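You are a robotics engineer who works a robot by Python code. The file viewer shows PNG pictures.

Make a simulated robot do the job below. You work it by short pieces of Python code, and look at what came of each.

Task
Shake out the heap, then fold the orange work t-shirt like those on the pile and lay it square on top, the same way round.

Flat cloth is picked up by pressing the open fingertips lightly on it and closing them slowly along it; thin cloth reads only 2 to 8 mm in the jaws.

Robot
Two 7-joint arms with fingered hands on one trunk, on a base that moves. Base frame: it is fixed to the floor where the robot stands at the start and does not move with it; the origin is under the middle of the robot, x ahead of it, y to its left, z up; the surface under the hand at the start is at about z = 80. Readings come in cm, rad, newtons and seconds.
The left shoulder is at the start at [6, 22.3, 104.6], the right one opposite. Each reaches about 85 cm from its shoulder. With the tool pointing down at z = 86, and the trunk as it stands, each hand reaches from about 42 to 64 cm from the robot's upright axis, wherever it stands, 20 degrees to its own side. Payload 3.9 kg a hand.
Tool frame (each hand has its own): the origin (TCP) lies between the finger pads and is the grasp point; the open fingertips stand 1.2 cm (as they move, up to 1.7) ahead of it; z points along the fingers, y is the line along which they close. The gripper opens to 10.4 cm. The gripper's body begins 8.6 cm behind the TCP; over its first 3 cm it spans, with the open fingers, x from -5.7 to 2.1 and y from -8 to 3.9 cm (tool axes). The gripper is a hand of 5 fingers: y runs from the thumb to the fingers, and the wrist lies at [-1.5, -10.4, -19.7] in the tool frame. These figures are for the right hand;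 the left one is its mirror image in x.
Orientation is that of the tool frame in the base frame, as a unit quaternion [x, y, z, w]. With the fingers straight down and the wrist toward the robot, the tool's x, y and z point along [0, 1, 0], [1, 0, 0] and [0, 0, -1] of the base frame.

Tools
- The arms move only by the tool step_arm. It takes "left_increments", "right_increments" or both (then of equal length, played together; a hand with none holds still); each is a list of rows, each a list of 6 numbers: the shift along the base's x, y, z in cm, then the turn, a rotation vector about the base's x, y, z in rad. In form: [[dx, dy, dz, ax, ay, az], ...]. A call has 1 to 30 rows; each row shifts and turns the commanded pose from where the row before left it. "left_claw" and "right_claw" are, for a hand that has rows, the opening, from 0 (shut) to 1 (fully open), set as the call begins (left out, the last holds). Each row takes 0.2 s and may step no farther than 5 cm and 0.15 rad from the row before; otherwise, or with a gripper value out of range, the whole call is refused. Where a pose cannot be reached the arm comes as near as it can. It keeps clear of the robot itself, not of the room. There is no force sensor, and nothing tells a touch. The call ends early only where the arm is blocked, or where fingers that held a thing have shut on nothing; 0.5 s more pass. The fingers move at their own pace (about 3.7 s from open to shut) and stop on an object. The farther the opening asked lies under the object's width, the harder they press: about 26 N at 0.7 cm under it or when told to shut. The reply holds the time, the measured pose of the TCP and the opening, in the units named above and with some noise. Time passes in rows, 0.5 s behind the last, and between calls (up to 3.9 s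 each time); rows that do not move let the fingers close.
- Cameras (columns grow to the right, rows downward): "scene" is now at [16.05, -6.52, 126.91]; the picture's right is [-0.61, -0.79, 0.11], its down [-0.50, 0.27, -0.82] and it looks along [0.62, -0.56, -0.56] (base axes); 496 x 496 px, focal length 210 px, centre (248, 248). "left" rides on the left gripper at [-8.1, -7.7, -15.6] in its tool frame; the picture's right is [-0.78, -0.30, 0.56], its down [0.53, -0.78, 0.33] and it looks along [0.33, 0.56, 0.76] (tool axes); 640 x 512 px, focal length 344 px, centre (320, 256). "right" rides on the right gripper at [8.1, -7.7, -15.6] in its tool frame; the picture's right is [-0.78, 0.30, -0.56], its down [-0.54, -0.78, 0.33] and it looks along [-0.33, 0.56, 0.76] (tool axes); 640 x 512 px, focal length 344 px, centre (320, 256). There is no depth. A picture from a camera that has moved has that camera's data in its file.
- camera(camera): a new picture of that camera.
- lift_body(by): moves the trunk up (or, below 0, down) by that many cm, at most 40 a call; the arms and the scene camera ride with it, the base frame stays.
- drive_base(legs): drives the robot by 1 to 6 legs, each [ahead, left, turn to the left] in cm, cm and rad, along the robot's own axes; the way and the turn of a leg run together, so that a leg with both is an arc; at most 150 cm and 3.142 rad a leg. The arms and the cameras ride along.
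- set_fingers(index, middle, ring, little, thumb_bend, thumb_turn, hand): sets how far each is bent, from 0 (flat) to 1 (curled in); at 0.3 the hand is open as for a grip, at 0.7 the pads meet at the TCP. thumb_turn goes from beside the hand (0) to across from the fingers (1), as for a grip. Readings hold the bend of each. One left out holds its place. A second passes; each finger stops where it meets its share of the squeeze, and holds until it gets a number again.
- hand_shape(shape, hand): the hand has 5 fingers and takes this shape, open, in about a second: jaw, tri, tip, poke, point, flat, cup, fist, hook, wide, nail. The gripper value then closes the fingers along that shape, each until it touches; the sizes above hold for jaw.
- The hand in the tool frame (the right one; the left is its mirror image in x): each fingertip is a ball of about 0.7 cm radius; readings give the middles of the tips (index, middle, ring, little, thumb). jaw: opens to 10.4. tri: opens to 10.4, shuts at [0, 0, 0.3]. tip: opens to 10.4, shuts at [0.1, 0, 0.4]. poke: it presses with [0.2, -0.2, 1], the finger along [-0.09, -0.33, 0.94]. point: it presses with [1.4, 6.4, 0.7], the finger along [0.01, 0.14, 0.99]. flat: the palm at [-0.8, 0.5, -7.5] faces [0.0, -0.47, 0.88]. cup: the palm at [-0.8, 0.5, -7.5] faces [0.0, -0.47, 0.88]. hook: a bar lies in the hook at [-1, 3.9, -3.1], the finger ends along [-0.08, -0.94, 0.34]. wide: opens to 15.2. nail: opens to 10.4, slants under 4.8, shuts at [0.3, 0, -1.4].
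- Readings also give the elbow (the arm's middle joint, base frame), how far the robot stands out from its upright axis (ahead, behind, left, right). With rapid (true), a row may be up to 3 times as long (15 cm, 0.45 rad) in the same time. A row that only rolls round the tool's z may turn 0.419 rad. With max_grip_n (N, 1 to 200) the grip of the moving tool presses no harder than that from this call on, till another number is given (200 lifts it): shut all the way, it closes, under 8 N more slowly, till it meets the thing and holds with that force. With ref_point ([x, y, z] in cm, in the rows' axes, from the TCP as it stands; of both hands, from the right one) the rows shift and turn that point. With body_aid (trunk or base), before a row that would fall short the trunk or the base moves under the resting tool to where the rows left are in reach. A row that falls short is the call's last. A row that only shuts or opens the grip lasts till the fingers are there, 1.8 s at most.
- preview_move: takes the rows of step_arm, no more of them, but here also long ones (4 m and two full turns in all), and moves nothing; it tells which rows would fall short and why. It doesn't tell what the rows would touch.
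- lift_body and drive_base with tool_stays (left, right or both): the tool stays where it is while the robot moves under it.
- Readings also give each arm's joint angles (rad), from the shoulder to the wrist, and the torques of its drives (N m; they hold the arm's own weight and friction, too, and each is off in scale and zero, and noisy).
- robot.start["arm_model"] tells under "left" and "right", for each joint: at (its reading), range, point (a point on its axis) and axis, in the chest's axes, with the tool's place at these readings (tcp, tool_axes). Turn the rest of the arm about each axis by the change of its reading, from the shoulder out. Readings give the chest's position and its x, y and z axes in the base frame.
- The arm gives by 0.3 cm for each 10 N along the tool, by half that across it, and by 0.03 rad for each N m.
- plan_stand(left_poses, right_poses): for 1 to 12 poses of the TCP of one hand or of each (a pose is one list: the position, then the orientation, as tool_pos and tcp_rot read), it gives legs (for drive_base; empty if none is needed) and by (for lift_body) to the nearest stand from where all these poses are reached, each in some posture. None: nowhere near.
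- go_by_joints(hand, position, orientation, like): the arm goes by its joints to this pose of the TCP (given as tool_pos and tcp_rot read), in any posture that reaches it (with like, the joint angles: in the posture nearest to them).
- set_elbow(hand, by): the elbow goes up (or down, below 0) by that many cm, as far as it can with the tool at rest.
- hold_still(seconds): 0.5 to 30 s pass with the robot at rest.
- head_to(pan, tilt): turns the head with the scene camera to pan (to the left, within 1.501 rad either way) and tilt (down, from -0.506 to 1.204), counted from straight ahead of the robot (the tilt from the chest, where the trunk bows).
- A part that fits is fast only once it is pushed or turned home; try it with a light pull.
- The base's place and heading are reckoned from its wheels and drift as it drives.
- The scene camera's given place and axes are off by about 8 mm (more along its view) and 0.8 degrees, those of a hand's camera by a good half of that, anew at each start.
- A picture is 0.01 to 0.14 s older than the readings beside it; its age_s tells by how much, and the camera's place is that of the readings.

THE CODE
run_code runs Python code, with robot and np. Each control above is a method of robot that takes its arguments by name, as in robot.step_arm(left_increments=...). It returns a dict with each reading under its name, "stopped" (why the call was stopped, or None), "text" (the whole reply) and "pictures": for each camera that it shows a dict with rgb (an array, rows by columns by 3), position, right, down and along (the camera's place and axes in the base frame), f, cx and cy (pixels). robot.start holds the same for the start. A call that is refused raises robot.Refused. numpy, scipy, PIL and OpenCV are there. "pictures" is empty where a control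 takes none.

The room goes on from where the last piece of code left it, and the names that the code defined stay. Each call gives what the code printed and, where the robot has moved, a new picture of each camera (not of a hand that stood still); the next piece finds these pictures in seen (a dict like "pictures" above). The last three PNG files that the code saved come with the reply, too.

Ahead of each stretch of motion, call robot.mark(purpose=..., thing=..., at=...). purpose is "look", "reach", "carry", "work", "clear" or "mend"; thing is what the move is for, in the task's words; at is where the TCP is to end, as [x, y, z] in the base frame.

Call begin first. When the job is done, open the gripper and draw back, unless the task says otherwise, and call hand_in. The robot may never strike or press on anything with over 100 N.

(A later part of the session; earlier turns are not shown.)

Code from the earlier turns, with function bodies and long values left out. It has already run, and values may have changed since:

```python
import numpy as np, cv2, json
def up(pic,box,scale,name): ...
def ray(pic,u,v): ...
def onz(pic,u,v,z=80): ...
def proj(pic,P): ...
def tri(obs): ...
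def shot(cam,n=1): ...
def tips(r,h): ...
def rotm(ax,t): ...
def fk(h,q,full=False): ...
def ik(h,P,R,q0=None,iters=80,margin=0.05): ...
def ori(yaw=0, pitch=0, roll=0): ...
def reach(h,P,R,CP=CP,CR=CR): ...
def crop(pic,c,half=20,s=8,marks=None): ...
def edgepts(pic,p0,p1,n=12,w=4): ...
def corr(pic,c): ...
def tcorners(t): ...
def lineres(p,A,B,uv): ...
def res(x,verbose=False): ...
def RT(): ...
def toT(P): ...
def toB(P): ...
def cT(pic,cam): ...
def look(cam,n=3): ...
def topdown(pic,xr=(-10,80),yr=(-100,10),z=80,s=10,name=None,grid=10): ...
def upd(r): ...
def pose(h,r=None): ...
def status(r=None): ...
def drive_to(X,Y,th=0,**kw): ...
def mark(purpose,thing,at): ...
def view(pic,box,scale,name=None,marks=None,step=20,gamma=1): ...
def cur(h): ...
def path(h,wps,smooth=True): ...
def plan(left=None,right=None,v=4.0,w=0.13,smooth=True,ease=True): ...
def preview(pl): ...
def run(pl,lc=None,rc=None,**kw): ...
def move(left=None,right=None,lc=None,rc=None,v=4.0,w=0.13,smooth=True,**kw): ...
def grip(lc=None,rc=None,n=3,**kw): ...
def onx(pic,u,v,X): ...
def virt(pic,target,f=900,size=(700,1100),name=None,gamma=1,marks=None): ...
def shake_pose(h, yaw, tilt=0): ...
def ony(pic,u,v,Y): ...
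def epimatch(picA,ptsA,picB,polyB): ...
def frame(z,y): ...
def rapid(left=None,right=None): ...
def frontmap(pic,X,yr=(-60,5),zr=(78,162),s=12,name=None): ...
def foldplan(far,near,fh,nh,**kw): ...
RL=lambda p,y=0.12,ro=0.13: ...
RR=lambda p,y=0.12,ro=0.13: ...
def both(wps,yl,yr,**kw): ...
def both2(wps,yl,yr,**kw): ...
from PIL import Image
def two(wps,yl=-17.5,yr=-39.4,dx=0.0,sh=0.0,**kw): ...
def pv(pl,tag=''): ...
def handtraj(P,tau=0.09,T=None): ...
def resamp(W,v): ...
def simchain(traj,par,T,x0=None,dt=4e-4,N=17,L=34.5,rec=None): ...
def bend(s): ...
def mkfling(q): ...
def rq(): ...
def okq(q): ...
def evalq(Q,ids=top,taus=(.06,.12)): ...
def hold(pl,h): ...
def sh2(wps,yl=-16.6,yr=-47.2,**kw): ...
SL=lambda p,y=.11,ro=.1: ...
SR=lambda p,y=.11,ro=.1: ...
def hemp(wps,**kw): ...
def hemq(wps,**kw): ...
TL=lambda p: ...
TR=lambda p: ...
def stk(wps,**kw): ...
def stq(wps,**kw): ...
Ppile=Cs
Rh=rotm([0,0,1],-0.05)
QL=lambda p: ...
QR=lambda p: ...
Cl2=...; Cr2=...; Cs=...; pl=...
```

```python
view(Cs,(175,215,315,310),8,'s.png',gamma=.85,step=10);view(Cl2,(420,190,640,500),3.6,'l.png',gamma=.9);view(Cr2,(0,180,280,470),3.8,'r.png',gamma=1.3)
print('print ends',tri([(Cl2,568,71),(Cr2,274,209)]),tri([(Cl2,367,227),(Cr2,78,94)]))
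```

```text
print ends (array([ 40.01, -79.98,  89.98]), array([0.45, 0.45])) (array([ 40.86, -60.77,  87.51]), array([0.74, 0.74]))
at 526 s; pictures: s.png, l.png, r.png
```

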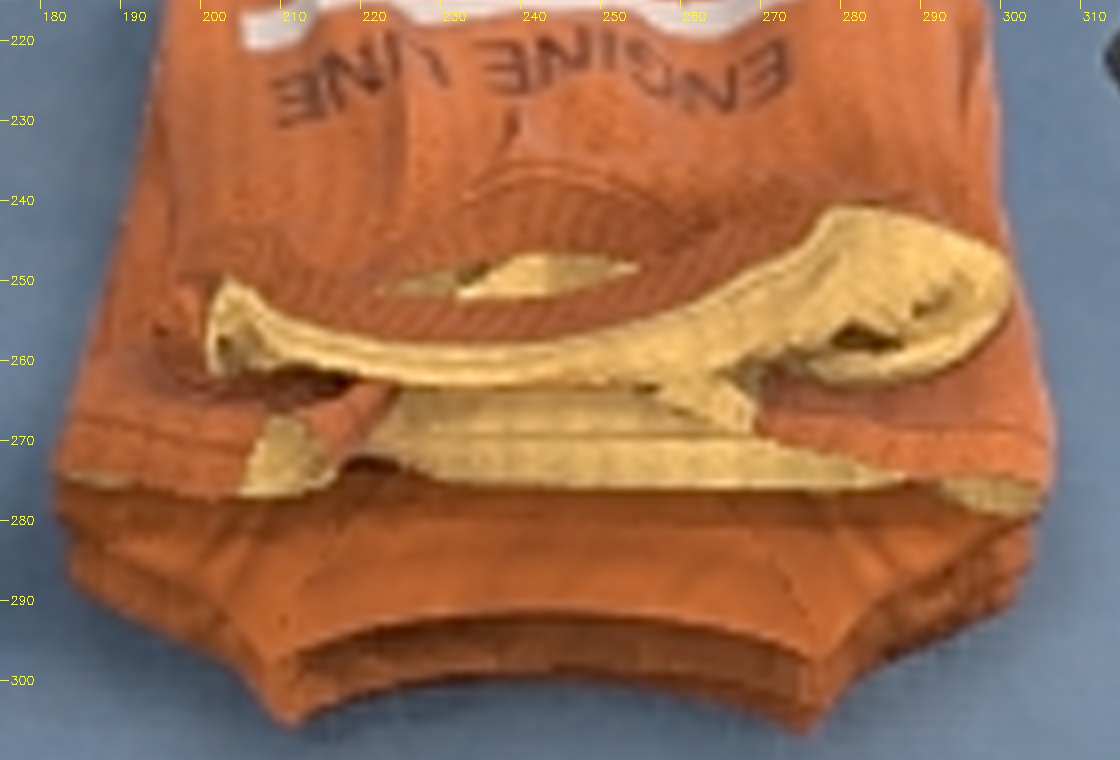

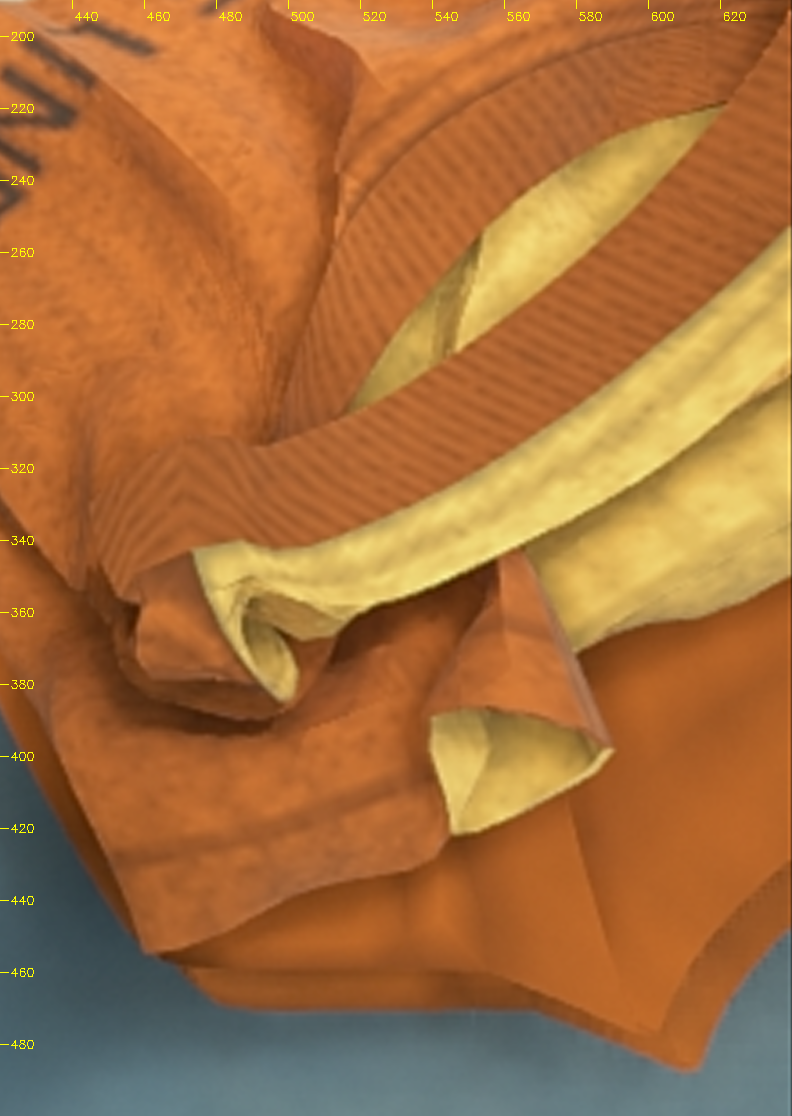

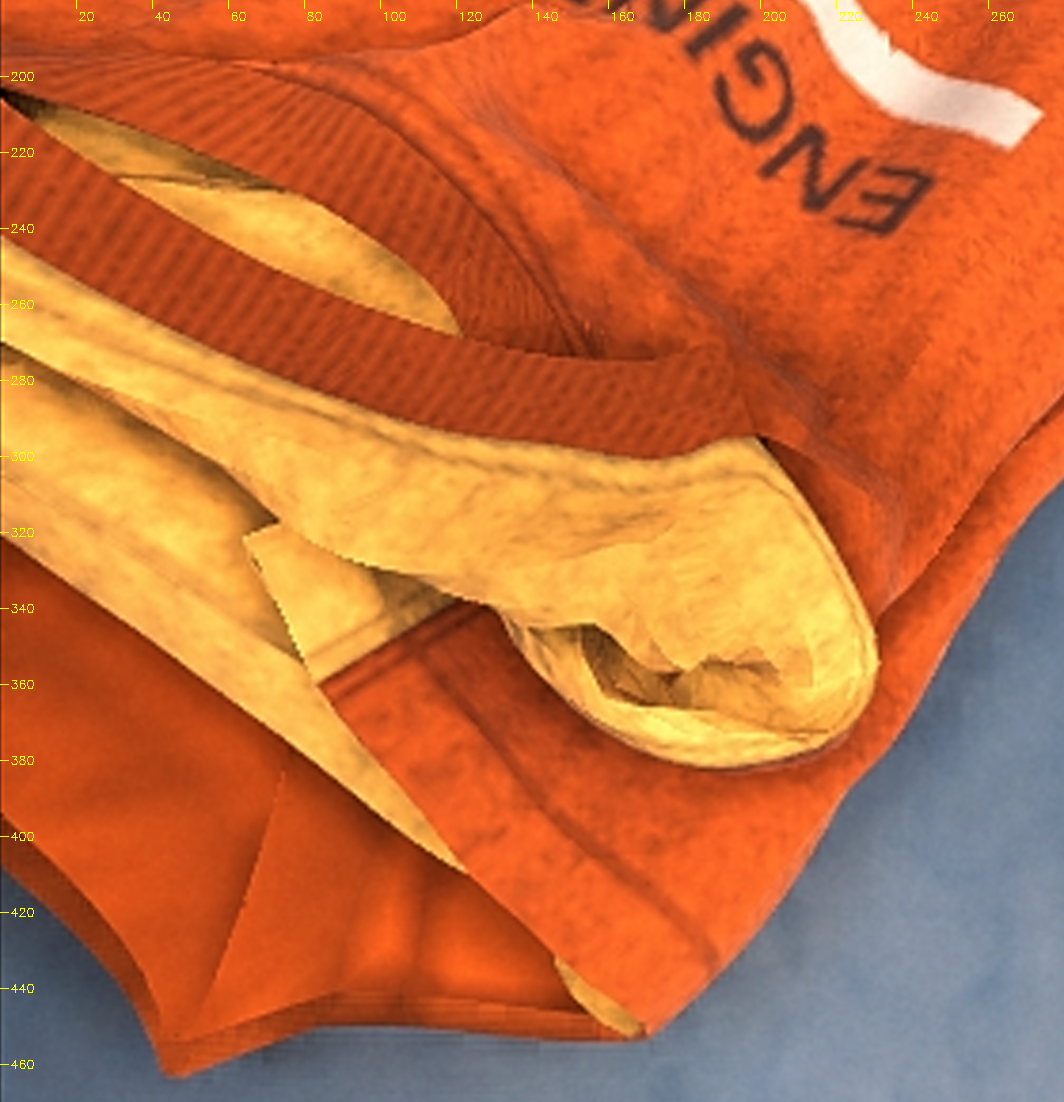

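```python
for n,a in dict(Rneckbase=[(Cr2,199,295),(Cs,278,241.3)],Rflapcorner=[(Cr2,83,360),(Cs,269.5,269.5)],Rhemcorner=[(Cr2,170,452),(Cs,305.5,279)],RE=[(Cr2,234,243),(Cs,273.5,226.5)],Rprint=[(Cr2,274,209),(Cs,276.5,209.5)],Rshoulder=[(Cr2,231,352),(Cs,301.5,248.5)],openR=[(Cr2,121,268),(Cs,255.5,248.5)],
   Lneckbase=[(Cl2,473,343),(Cs,203.5,249.5)],Lsh=[(Cl2,500,386),(Cs,201.5,262)],Lhem=[(Cl2,460,454),(Cs,181,273.5)],Ltube=[(Cl2,546,422),(Cs,205,277)],LE=[(Cl2,411,256),(Cs,209.5,231)],kink=[(Cl2,493,192),(Cs,239.5,229)],kink2=[(Cl2,554,255),(Cr2,72,228)],pileNL=[(Cl2,602,477),(Cs,209,296.5)],pileNR=[(Cr2,50,453),(Cs,277,297)]).items():
    print(n,*tri(a))
print('front collar');epimatch(Cl2,[(530,232),(560,211),(600,198)],Cr2,[(0,196),(40,196),(70,196),(100,208),(125,231),(155,270)])
print('back collar');epimatch(Cl2,[(540,330),(580,305),(620,272)],Cs,[(205,252),(215,257),(230,258),(245,257),(260,253),(275,245)])
```

```text
Rneckbase [ 29.88 -79.08  88.95] [0.15 0.15]
Rflapcorner [ 22.66 -75.98  87.75] [0.03 0.03]
Rhemcorner [ 20.78 -83.75  86.18] [0.04 0.04]
RE [ 36.03 -78.92  88.34] [0.08 0.08]
Rprint [ 39.6  -79.96  91.09] [0.06 0.06]
Rshoulder [ 27.24 -83.64  89.17] [0.27 0.27]
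openR [ 28.9  -73.62  87.83] [0.12 0.12]
Lneckbase [ 26.94 -61.77  90.36] [0.08 0.08]
Lsh [ 24.51 -61.39  89.06] [0.03 0.03]
Lhem [ 22.88 -56.97  87.51] [0.01 0.01]
Ltube [ 22.13 -62.09  86.88] [0.04 0.04]
LE [ 36.4  -62.2   87.36] [0.01 0.01]
kink [ 36.09 -70.06  88.  ] [0.07 0.07]
kink2 [ 29.53 -69.43  87.57] [0.04 0.04]
pileNL [ 18.9  -62.7   84.18] [0.06 0.06]
pileNR [ 18.25 -77.53  83.48] [0.14 0.14]
front collar
(530, 232) [ 31.59 -69.45  88.16] 0.0 [ 95. 206.]
(560, 211) [ 30.29 -70.66  90.75] 0.05 [ 99. 208.]
(600, 198) [ 28.13 -70.9   94.05] 0.0 [ 79. 200.]
back collar
(540, 330) [ 25.92 -65.22  88.75] 0.0 [220. 257.]
(580, 305) [ 25.99 -67.92  88.29] 0.0 [232. 258.]
(620, 272) [ 26.4  -70.93  87.93] 0.0 [245. 257.]
at 526 s; pictures: none, as the robot has not moved
```

```python
BLo=lambda p: Rh@RL(p,.22,.14)
BRo=lambda p: Rh@RR(p,.22,.14)
pl=plan(left=[([32,-61.8,93.5],BLo(-.2)),([32,-62.6,89.1],BLo(-.3)),([26,-62.2,89.1],BLo(-.3)),([19,-61.4,88.5],BLo(-.3)),([18.6,-60.5,94],BLo(-.25)),([24,-57,100],BLo(-.1))],
        right=[([34.3,-79,94],BRo(-.2)),([34.6,-78.4,89.1],BRo(-.3)),([27,-78.6,89.1],BRo(-.3)),([18,-78.8,88.2],BRo(-.3)),([17.6,-79.7,94],BRo(-.25)),([23,-84,100],BRo(-.1))],v=[3,2,1.5,1.5,2.5,3],w=.13,smooth=False)
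if pv(pl):
    mark('work','collar of the t-shirt (stroke it out flat)',[19,-61.4,88.5])
    run(pl,lc=0.1,rc=0.1);status()
    Cs=look('scene',6);Cl2=look('left',3);Cr2=look('right',3)
    Image.fromarray(np.hstack([topdown(p,(12,60),(-90,-52),87.5,16,grid=5) for p in (Cs,Cl2,Cr2)])).save('a.png')
```

```text
OK
left [ 23.95 -56.86  99.92] yaw,pitch,roll [-0.27 -0.1  -0.14] open 0.95 q [1.963, 0.866, -1.26, 2.073, 1.515, -1.529, 1.08] elbow [  9. -23. 110.]
right [ 22.92 -83.94 100.11] yaw,pitch,roll [ 0.17 -0.1   0.14] open 1.12 q [2.012, 0.876, -1.328, 2.037, 1.545, -1.47, 1.011] elbow [   2. -115.  111.]
t 531.8 base [-22.1 -67.1] -0.071 trunk [-16.9, 22.2] out [52.0, 43.0, 53.0, 53.0] stopped None
at 532 s; pictures: scene, right, left, a.png
```

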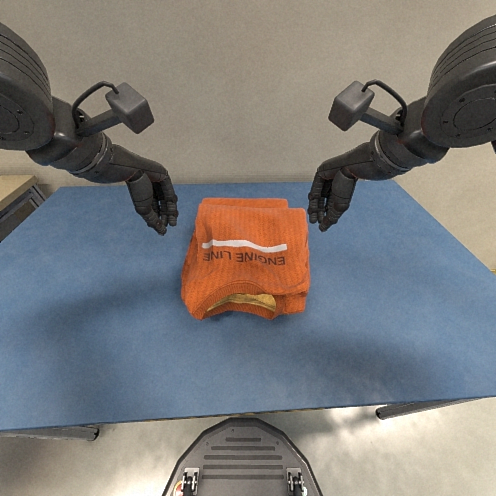

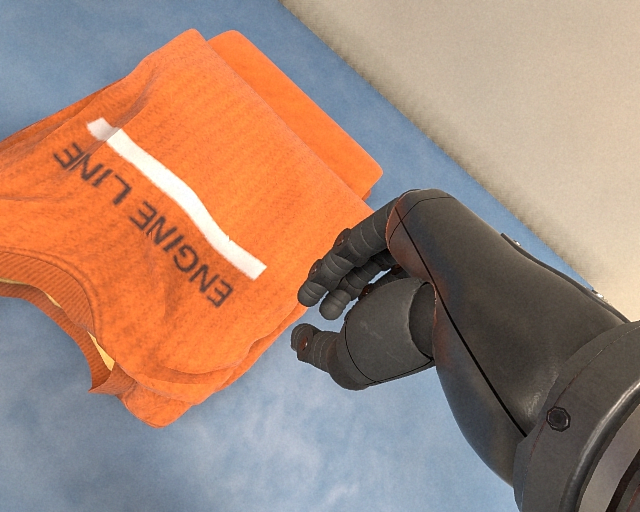

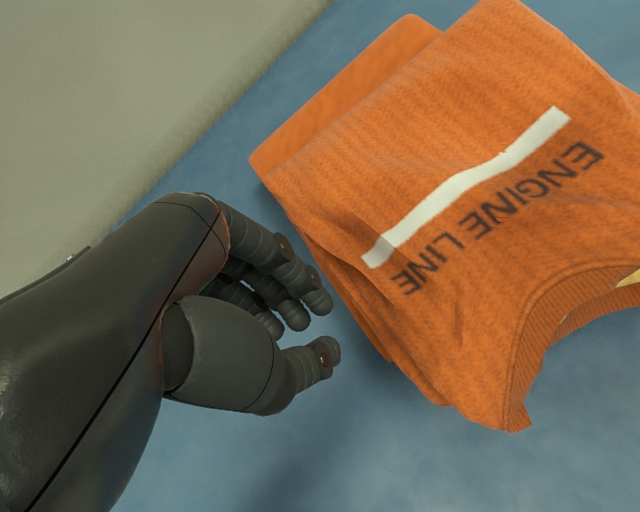

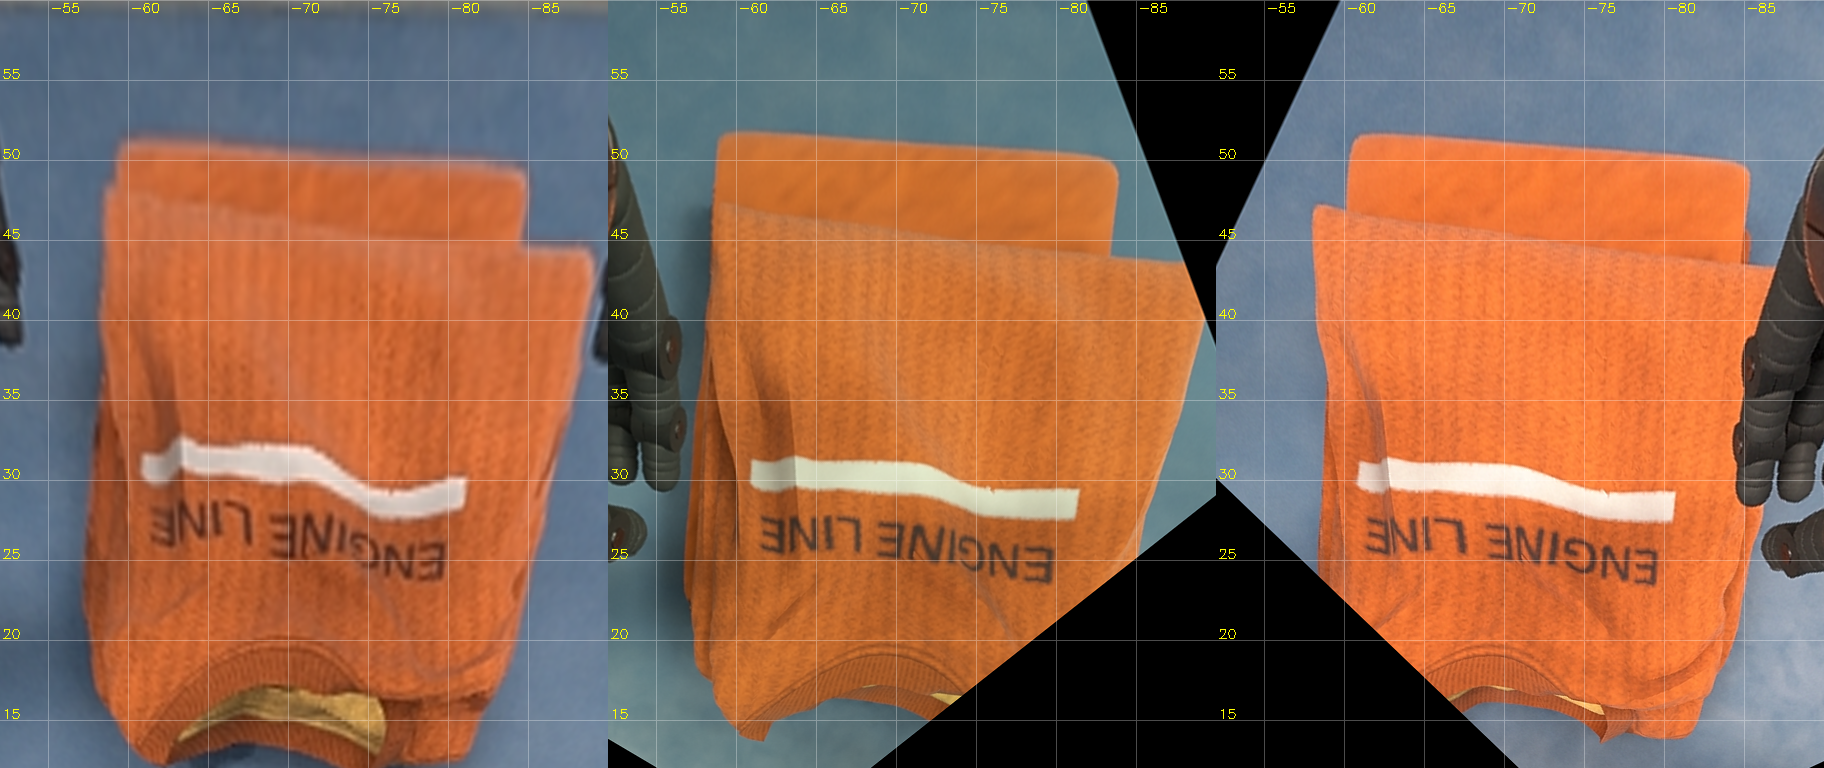

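```python
view(Cs,(170,185,325,330),7,'s.png',gamma=.85,step=10)
print('L corner',tri([(Cl2,263,180),(Cr2,193,29),(Cs,200,203)]))
print('pile L',tri([(Cl2,249,159),(Cr2,234,30),(Cs,203,198.5)]),'pile R',tri([(Cl2,411,14),(Cr2,383,172),(Cs,287,200)]))
print('print',tri([(Cl2,361,258),(Cr2,103,118),(Cs,202,243)]),tri([(Cl2,555,106),(Cr2,267,267),(Cs,287,244)]))
print('fold');epimatch(Cl2,[(300,152),(340,118),(380,82),(420,48),(450,26)],Cr2,[(196,30),(215,50),(250,85),(300,135),(350,185),(372,210)])
print('neck',tri([(Cl2,516,432),(Cs,197,320)]),tri([(Cr2,89,391),(Cs,272,319)]))
Image.fromarray(np.hstack([topdown(p,(34,58),(-92,-54),z,15,grid=5) for z in (87,) for p in (Cs,Cl2,Cr2)])).save('a.png')
```

```text
L corner (array([ 45.59, -59.14,  89.12]), array([0.27, 0.25, 0.37]))
pile L (array([ 54.48, -58.93,  84.96]), array([0.07, 0.17, 0.23])) pile R (array([ 52.15, -85.81,  85.09]), array([0.11, 0.09, 0.2 ]))
print (array([ 31.17, -60.96,  87.68]), array([0.1 , 0.2 , 0.24])) (array([ 28.75, -80.73,  88.77]), array([0.11, 0.09, 0.16]))
fold
(300, 152) [ 49.46 -64.35  84.23] 0.0 [244.  79.]
(340, 118) [ 46.55 -70.07  86.53] 0.0 [273. 108.]
(380, 82) [ 41.22 -73.44  91.63] 0.0 [286. 121.]
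(420, 48) [ 39.56 -77.12  92.89] 0.0 [312. 147.]
(450, 26) [ 42.3  -82.85  89.28] 0.0 [352. 187.]
neck (array([ 13.58, -60.68,  84.31]), array([0.15, 0.15])) (array([ 13.34, -75.57,  83.39]), array([0.01, 0.01]))
at 532 s; pictures: s.png, a.png
```

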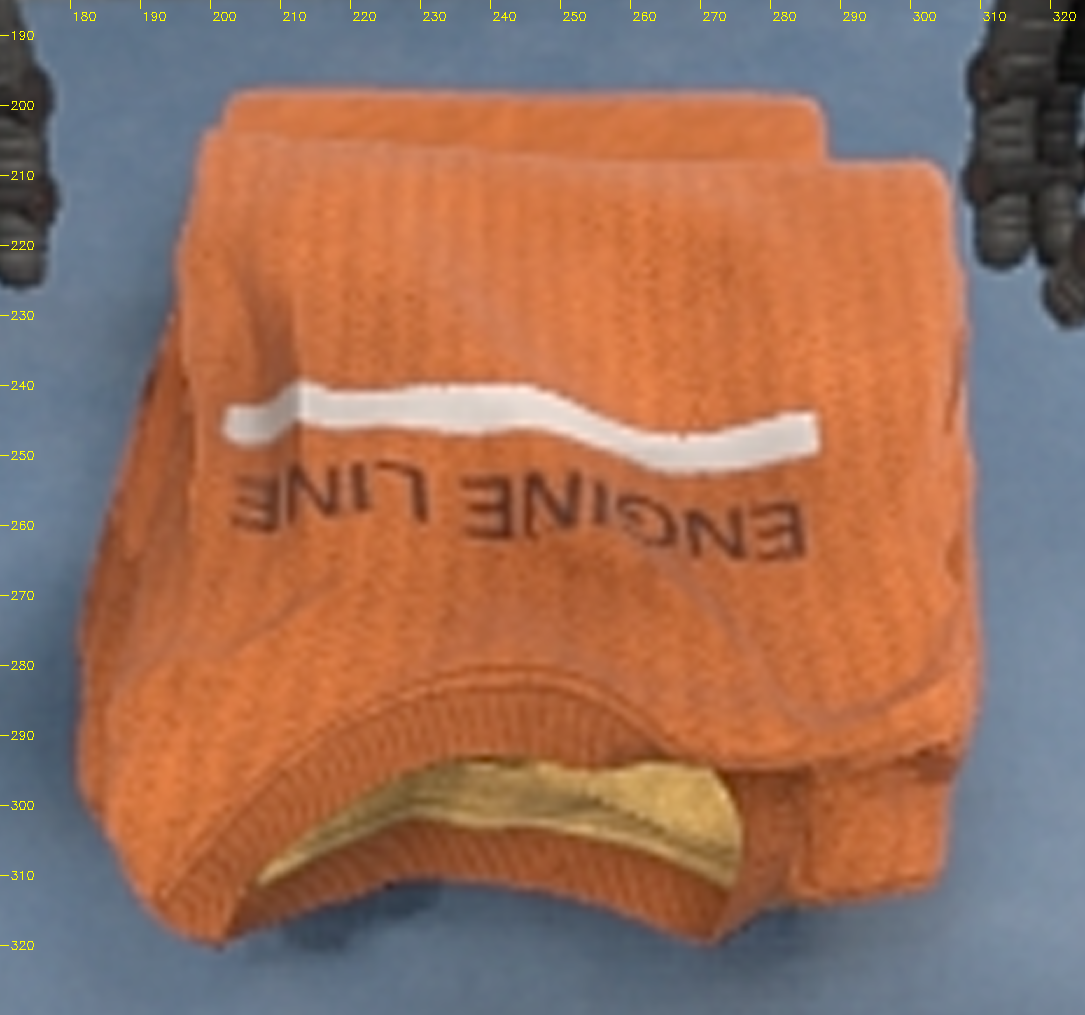

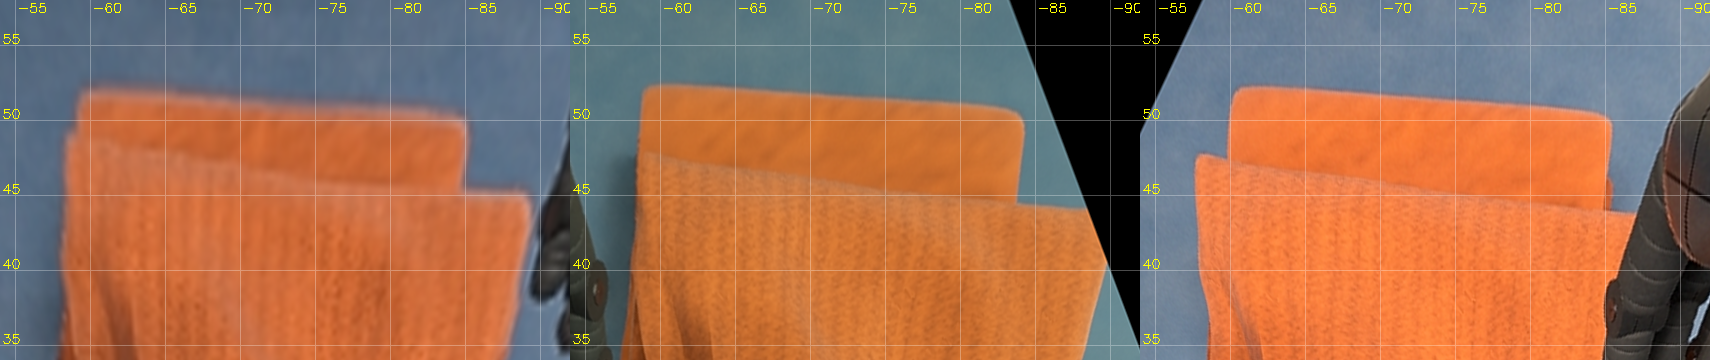

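```python
Rf=rotm([0,0,1],-0.1)
FL_=lambda p: Rf@RL(p,.08,.05)
FR_=lambda p: Rf@RR(p,.12,.05)
pl=plan(left=[([40,-61,97],FL_(-.05)),([44.9,-62,92.5],FL_(-.08)),([44.9,-62,87.25],FL_(-.08))],right=[([37,-85,97],FR_(-.05)),([41.8,-84.8,92.5],FR_(-.08)),([41.8,-84.8,87.25],FR_(-.08))],v=[4,3,1.6])
if pv(pl):
    mark('mend','folded t-shirt (take its fold end, since the stroke dragged it off centre)',[44.9,-62,87.25])
    run(pl,lc=0.38,rc=0.38)
    G0={k:look(k,1) for k in ('left','right')}
    grip(lc=0,rc=0,n=1)
    pl=plan(left=[([46.3,-61.9,88.4],FL_(-.06)),([51,-61.6,88.5],FL_(-.03))],right=[([43.4,-84.7,88.4],FR_(-.06)),([48.9,-84.4,88.5],FR_(-.03))],v=1.3)
    if pv(pl):
        mark('carry','folded t-shirt (square on the pile)',[53.3,-61.4,87.3])
        run(pl);status()
    Cs=look('scene',6);Cl2=look('left',2);Cr2=look('right',2)
    Image.fromarray(np.hstack([topdown(Ppile,(10,62),(-92,-50),85.3,15,grid=5),topdown(Cs,(10,62),(-92,-50),87,15,grid=5)])).save('a.png')
    Image.fromarray(np.hstack([G0['left']['rgb'],G0['right']['rgb']])).save('b.png')
```

```text
OK
 OK
left [ 50.95 -61.48  88.44] yaw,pitch,roll [-0.18 -0.03 -0.05] open 0.0 q [1.758, 0.325, -1.435, 0.977, 1.211, -1.145, 0.597] elbow [ 17. -39. 105.]
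right [ 48.8  -84.29  88.62] yaw,pitch,roll [ 0.02 -0.03  0.05] open 0.0 q [1.782, 0.374, -1.48, 1.037, 1.23, -1.141, 0.641] elbow [  13. -102.  106.]
t 539.2 base [-22.1 -67.1] -0.071 trunk [-16.9, 22.2] out [77.0, 42.0, 38.0, 39.0] stopped None
at 540 s; pictures: scene, right, left, a.png, b.png
```

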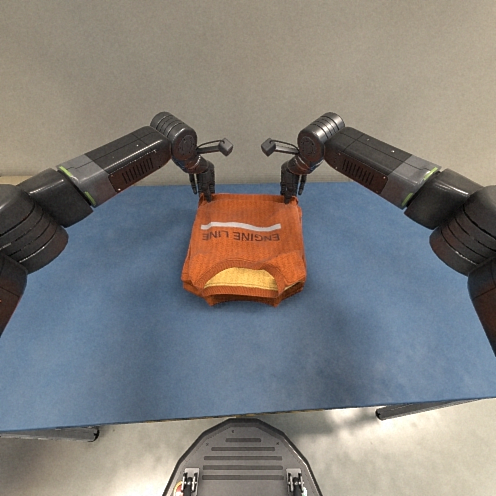

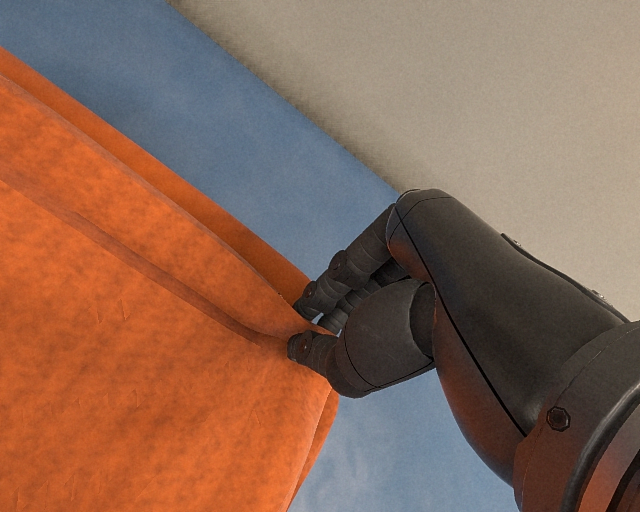

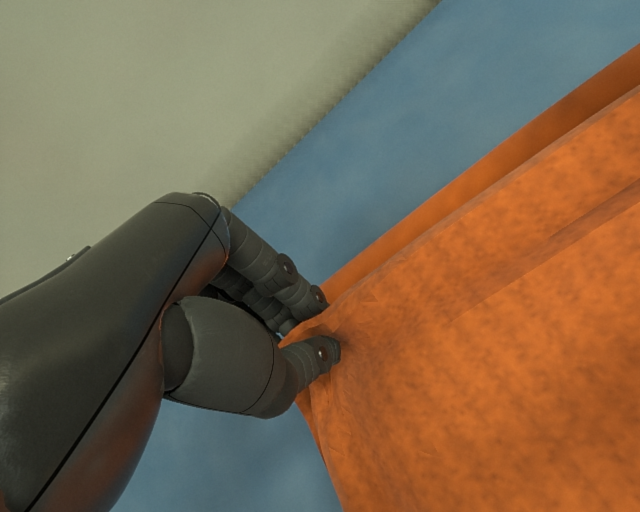

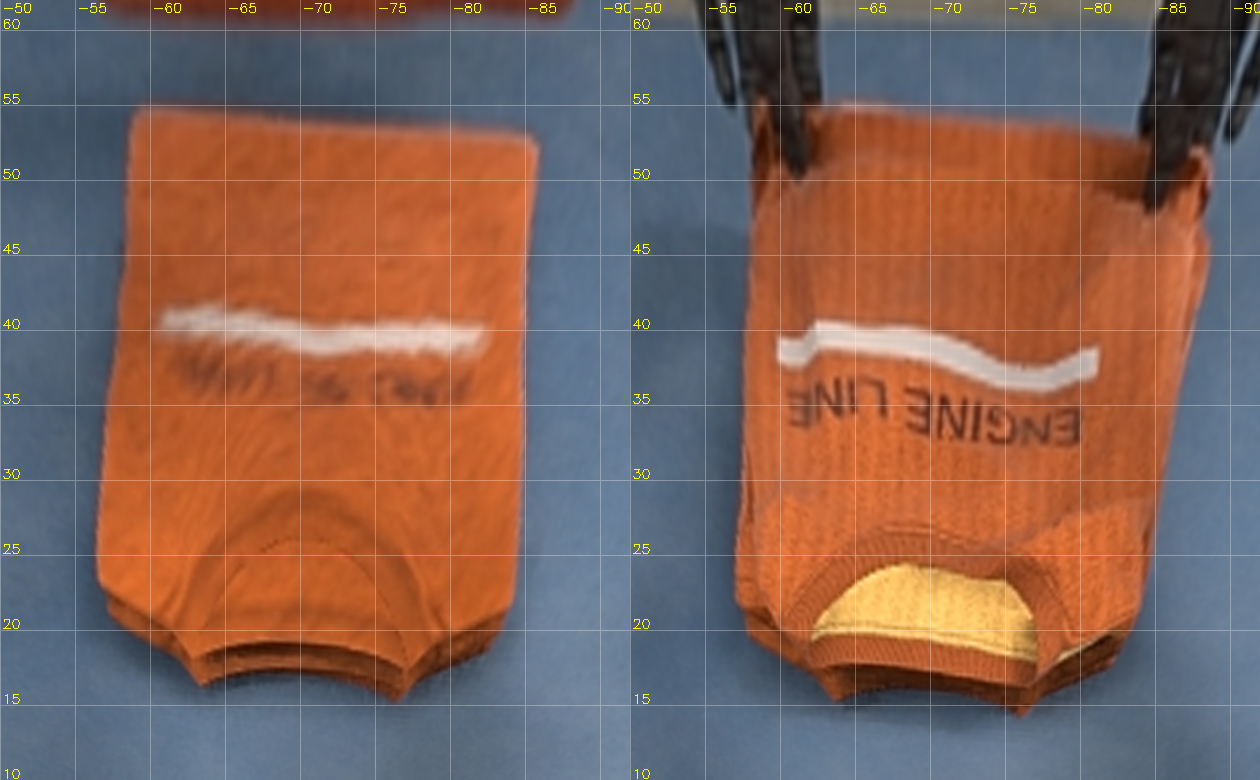

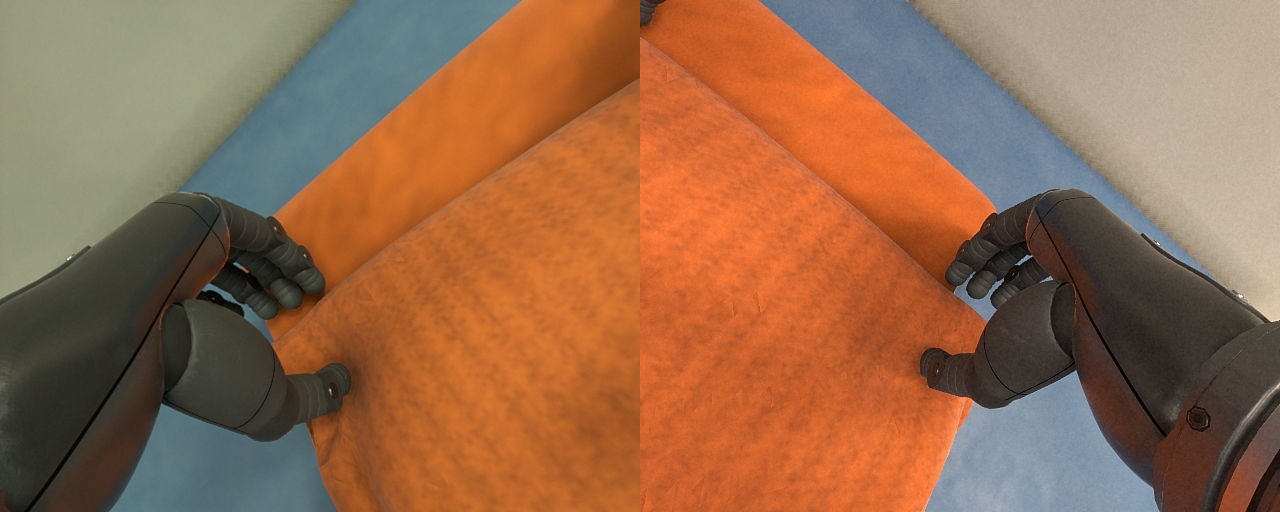

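```python
pl=plan(left=[([51.7,-60.8,88.0],FL_(-.03)),([52.0,-60.6,87.2],FL_(-.03))],right=[([50.0,-83.5,88.0],FR_(-.03)),([50.4,-83.3,87.2],FR_(-.03))],v=0.8)
if pv(pl):
    run(pl)
    mark('clear','folded t-shirt on the pile',[38,-55,100])
    pl=plan(left=[([53.2,-60.7,88.1],FL_(0.0))],right=[([51.6,-83.4,88.1],FR_(0.0))],v=0.25)
    run(pl,lc=0.35,rc=0.35)
    pl=plan(left=[([53.6,-60.7,92],FL_(0.03)),([45,-57,98],FL_(0.0)),([35,-55,100],FL_(-.05))],right=[([52,-83.4,92],FR_(0.03)),([43.5,-86,98],FR_(0.0)),([33.5,-87,100],FR_(-.05))],v=[1.8,3.5,4])
    if pv(pl):
        run(pl);status()
    Cs=look('scene',8);Cl2=look('left',3);Cr2=look('right',3)
    Image.fromarray(np.hstack([topdown(Ppile,(10,62),(-92,-50),85.3,14,grid=5)]+[topdown(p,(10,62),(-92,-50),87.3,14,grid=5) for p in (Cs,Cr2)])).save('a.png')
    view(Cs,(165,175,325,320),7,'s.png',gamma=.85,step=10)
```

```text
OK
right off by [-0.23 -0.02  0.62]
 OK
left [ 34.99 -54.91  99.95] yaw,pitch,roll [-0.18 -0.04 -0.05] open 3.81 q [1.965, 0.756, -1.361, 1.742, 1.351, -1.477, 0.899] elbow [ 11. -26. 110.]
right [ 33.39 -87.02 100.01] yaw,pitch,roll [ 0.02 -0.05  0.05] open 3.7 q [2.0, 0.738, -1.408, 1.71, 1.361, -1.463, 0.913] elbow [   5. -112.  111.]
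t 546.0 base [-22.2 -67.1] -0.071 trunk [-16.9, 22.2] out [63.0, 42.0, 50.0, 50.0] stopped None
at 546 s; pictures: scene, right, left, a.png, s.png
```

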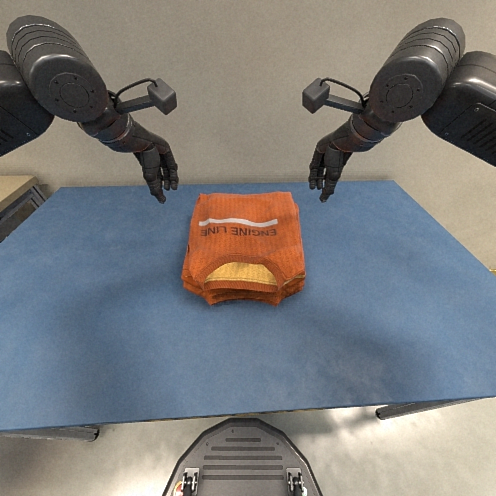

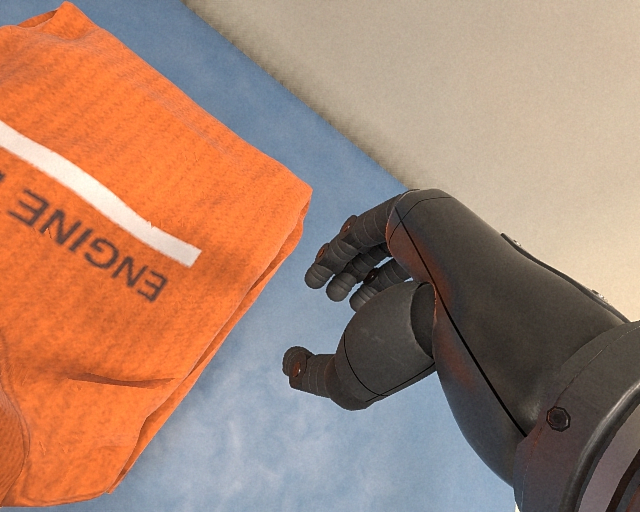

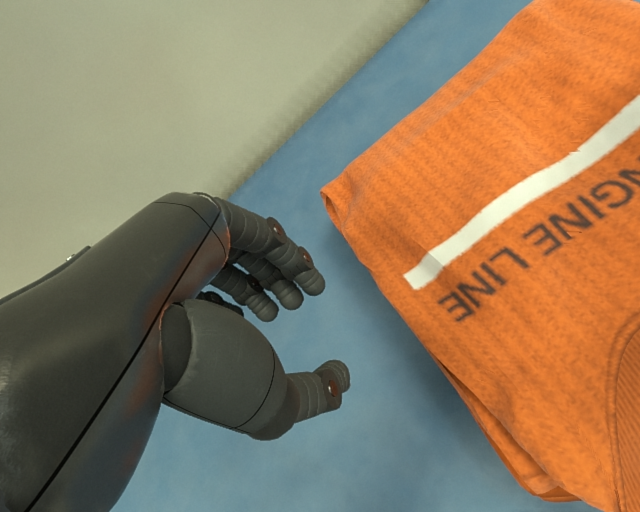

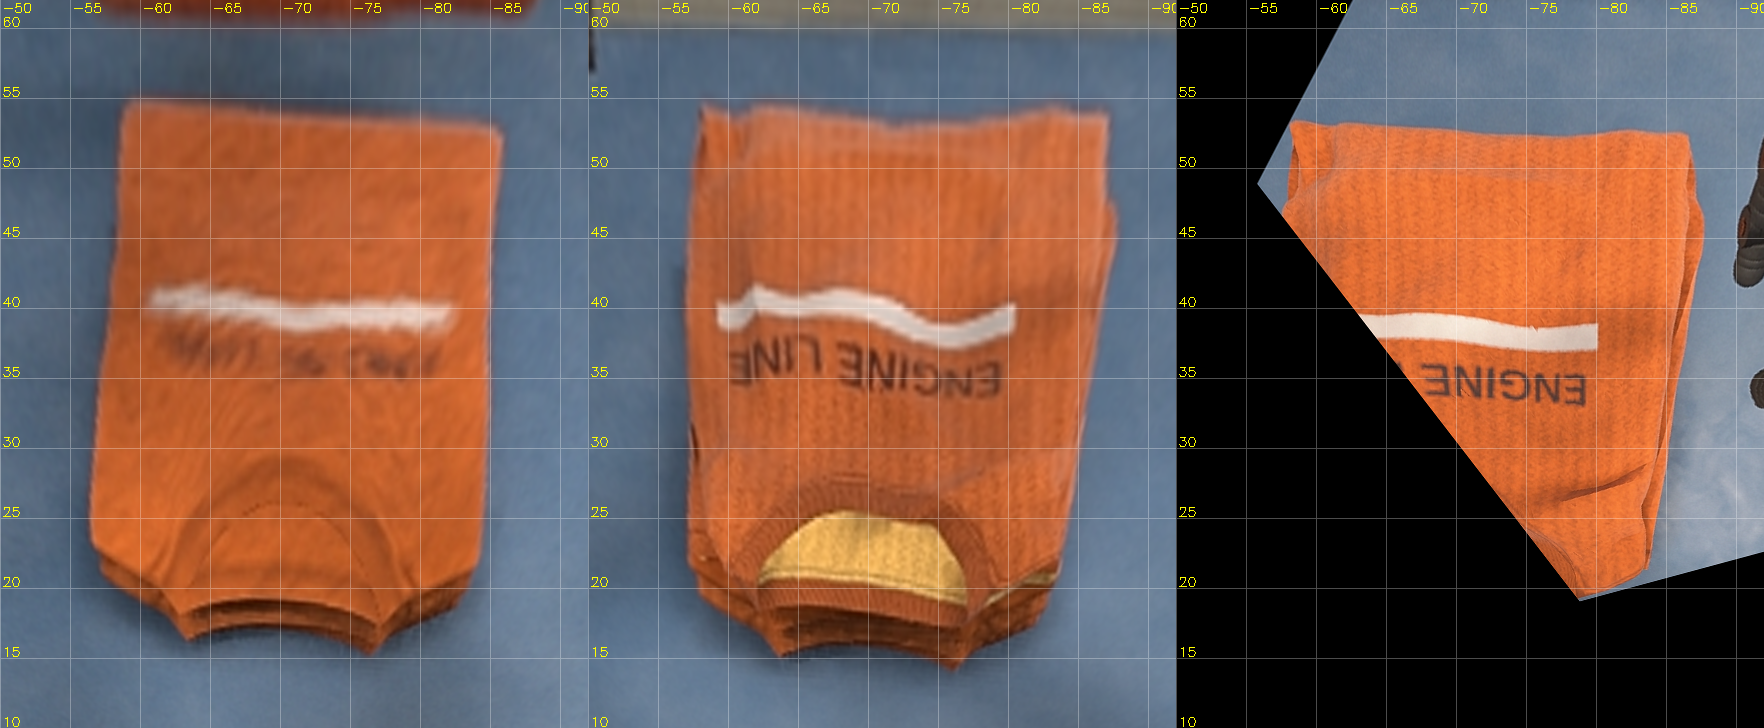

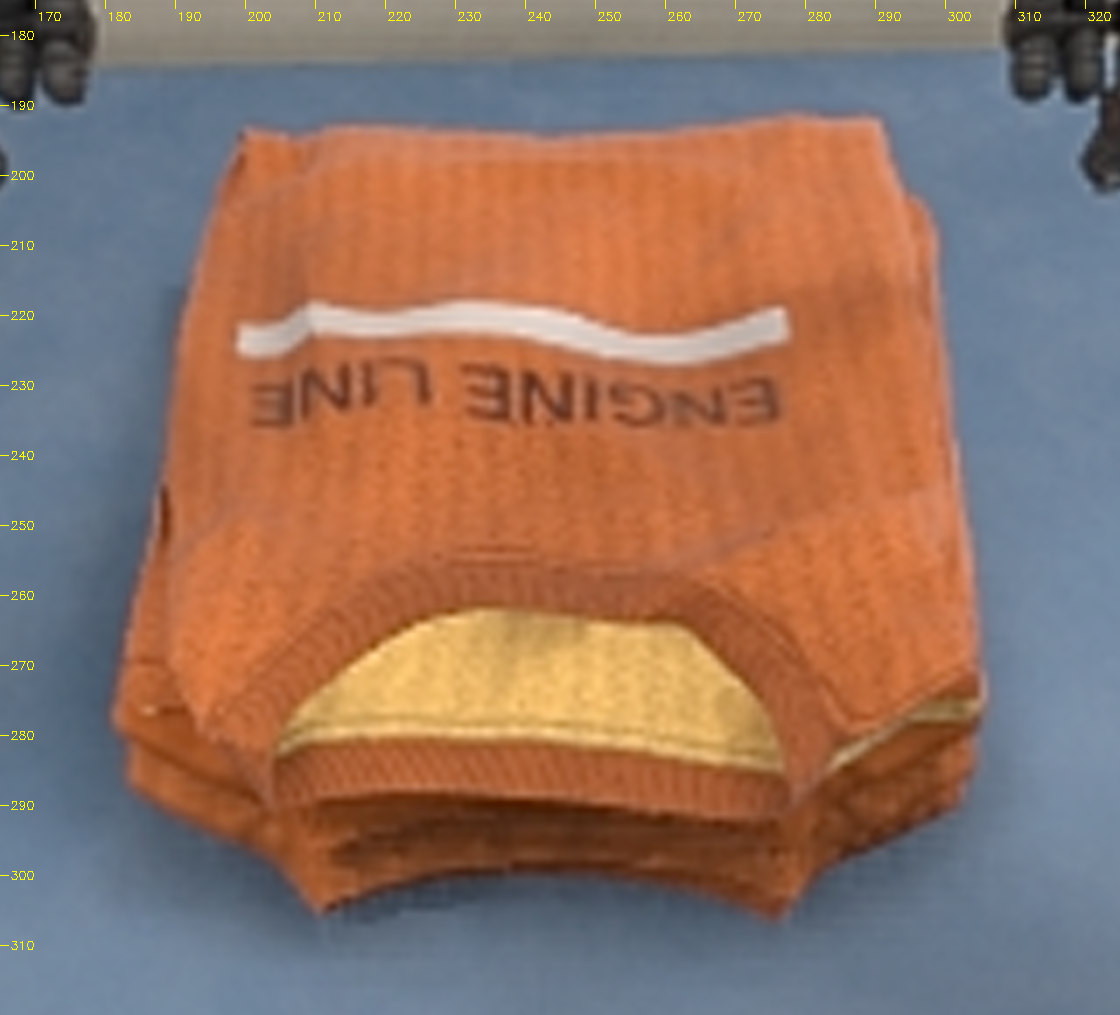

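```python
F=dict(farL=[(Cl2,321,189),(Cr2,68,2),(Cs,199.5,193.5)],farR=[(Cr2,312,188),(Cs,290.5,192.3)],printL=[(Cl2,403,275),(Cs,198.8,221.3)],printR=[(Cr2,201,251),(Cs,276.7,218.8)],ER=[(Cr2,154,301),(Cs,276,235.7)],EL=[(Cl2,456,321),(Cs,200.5,235.7)],shR=[(Cr2,109,492),(Cs,304.5,271)])
for n,a in F.items(): print(n,*tri(a))
print('neck tips',onz(Cs,203.5,290,86.2).round(1),onz(Cs,277,292,86.2).round(1))
print('pile bottom tips now',onz(Cs,211,305,80.8).round(1),onz(Cs,276,306,80.8).round(1),' before',onz(Ppile,211,305.5,80.8).round(1),onz(Ppile,276,306.5,80.8).round(1))
d=np.hstack([view(Ppile,(165,260,325,320),6,gamma=.7,step=10),view(Cs,(165,260,325,320),6,gamma=.7,step=10)]);Image.fromarray(d).save('s.png')
# dense heights of the top from the two hand cameras and the scene camera
zs=np.arange(85,92.1,.25);pics=(Cs,Cl2,Cr2);XR,YR=(20,56),(-88,-56)
def g(p,z):
    a=topdown(p,XR,YR,z,5,grid=0).astype(np.float32);ok=(a.sum(-1)>0);a=a.mean(-1);a=a-cv2.GaussianBlur(a,(0,0),6);return a/np.sqrt(cv2.GaussianBlur(a*a,(0,0),6)+4),ok
for X,Y in ((38.5,-62),(38.5,-66),(38.5,-70),(38.5,-74),(38.5,-78),(35,-63),(35,-70),(35,-77)):
    best=[]
    for z in zs:
        A,_=g(Cs,z);B_,ok=g(Cl2 if Y>-69 else Cr2,z);r_,c_=int((XR[1]-X)*5),int((YR[1]-Y)*5)
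        best.append((A*B_)[r_-8:r_+8,c_-8:c_+8].mean())
    print((X,Y),zs[int(np.argmax(best))],round(float(max(best)),2))
```

```text
farL [ 52.99 -58.42  87.9 ] [0.05 0.3  0.27]
farR [ 50.79 -86.11  89.07] [0.12 0.12]
printL [ 39.31 -59.39  88.23] [0.03 0.03]
printR [ 38.07 -80.    89.09] [0.1 0.1]
ER [ 33.1  -79.16  87.7 ] [0.09 0.09]
EL [ 33.87 -60.28  88.04] [0.02 0.02]
shR [ 21.51 -83.39  88.01] [0.05 0.05]
neck tips [ 19.3 -61.9  86.2] [ 17.9 -77.   86.2]
pile bottom tips now [ 18.7 -62.8  80.8] [ 17.6 -77.3  80.8]  before [ 18.9 -62.8  80.8] [ 17.7 -77.4  80.8]
(38.5, -62) 89.0 0.87
(38.5, -66) 89.0 1.04
(38.5, -70) 89.0 1.0
(38.5, -74) 87.75 0.93
(38.5, -78) 88.0 0.85
(35, -63) 88.5 0.94
(35, -70) 87.5 0.39
(35, -77) 87.5 0.49
at 546 s; pictures: s.png
```

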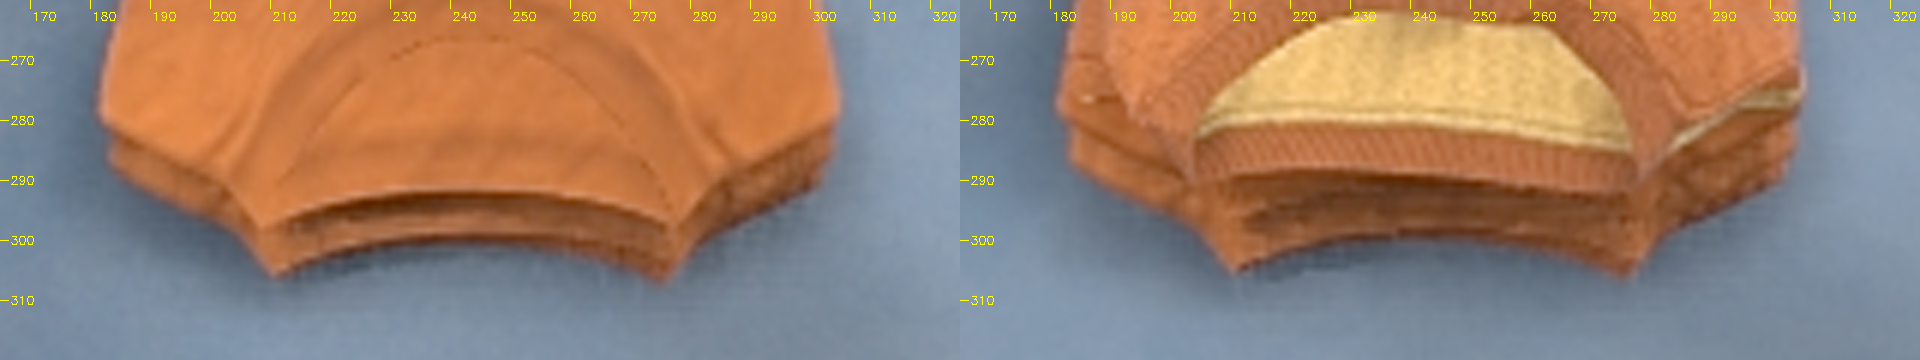

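```python
pl=plan(left=[([30,-46,107],FL_(0.0))],right=[([28,-96,107],FR_(0.0))],v=1.6)
if pv(pl):
    mark('clear','folded t-shirt on the pile',[30,-46,107])
    run(pl,lc=1.0,rc=1.0);status()
Cs2=look('scene',6)
Image.fromarray(np.hstack([view(Cs,(165,175,325,320),5,gamma=.85),view(Cs2,(165,175,325,320),5,gamma=.85)])).save('s.png')
```

```text
OK
left [ 29.91 -45.88 106.99] yaw,pitch,roll [-0.18  0.   -0.05] open 9.72 q [2.063, 1.002, -1.23, 1.847, 1.494, -1.597, 0.757] elbow [  5. -20. 111.]
right [ 27.94 -96.01 107.09] yaw,pitch,roll [ 0.02 -0.    0.05] open 9.55 q [2.112, 0.986, -1.311, 1.791, 1.492, -1.566, 0.74] elbow [  -1. -117.  112.]
t 548.3 base [-22.2 -67.1] -0.071 trunk [-16.9, 22.2] out [60.0, 42.0, 56.0, 56.0] stopped None
at 549 s; pictures: scene, right, left, s.png
```

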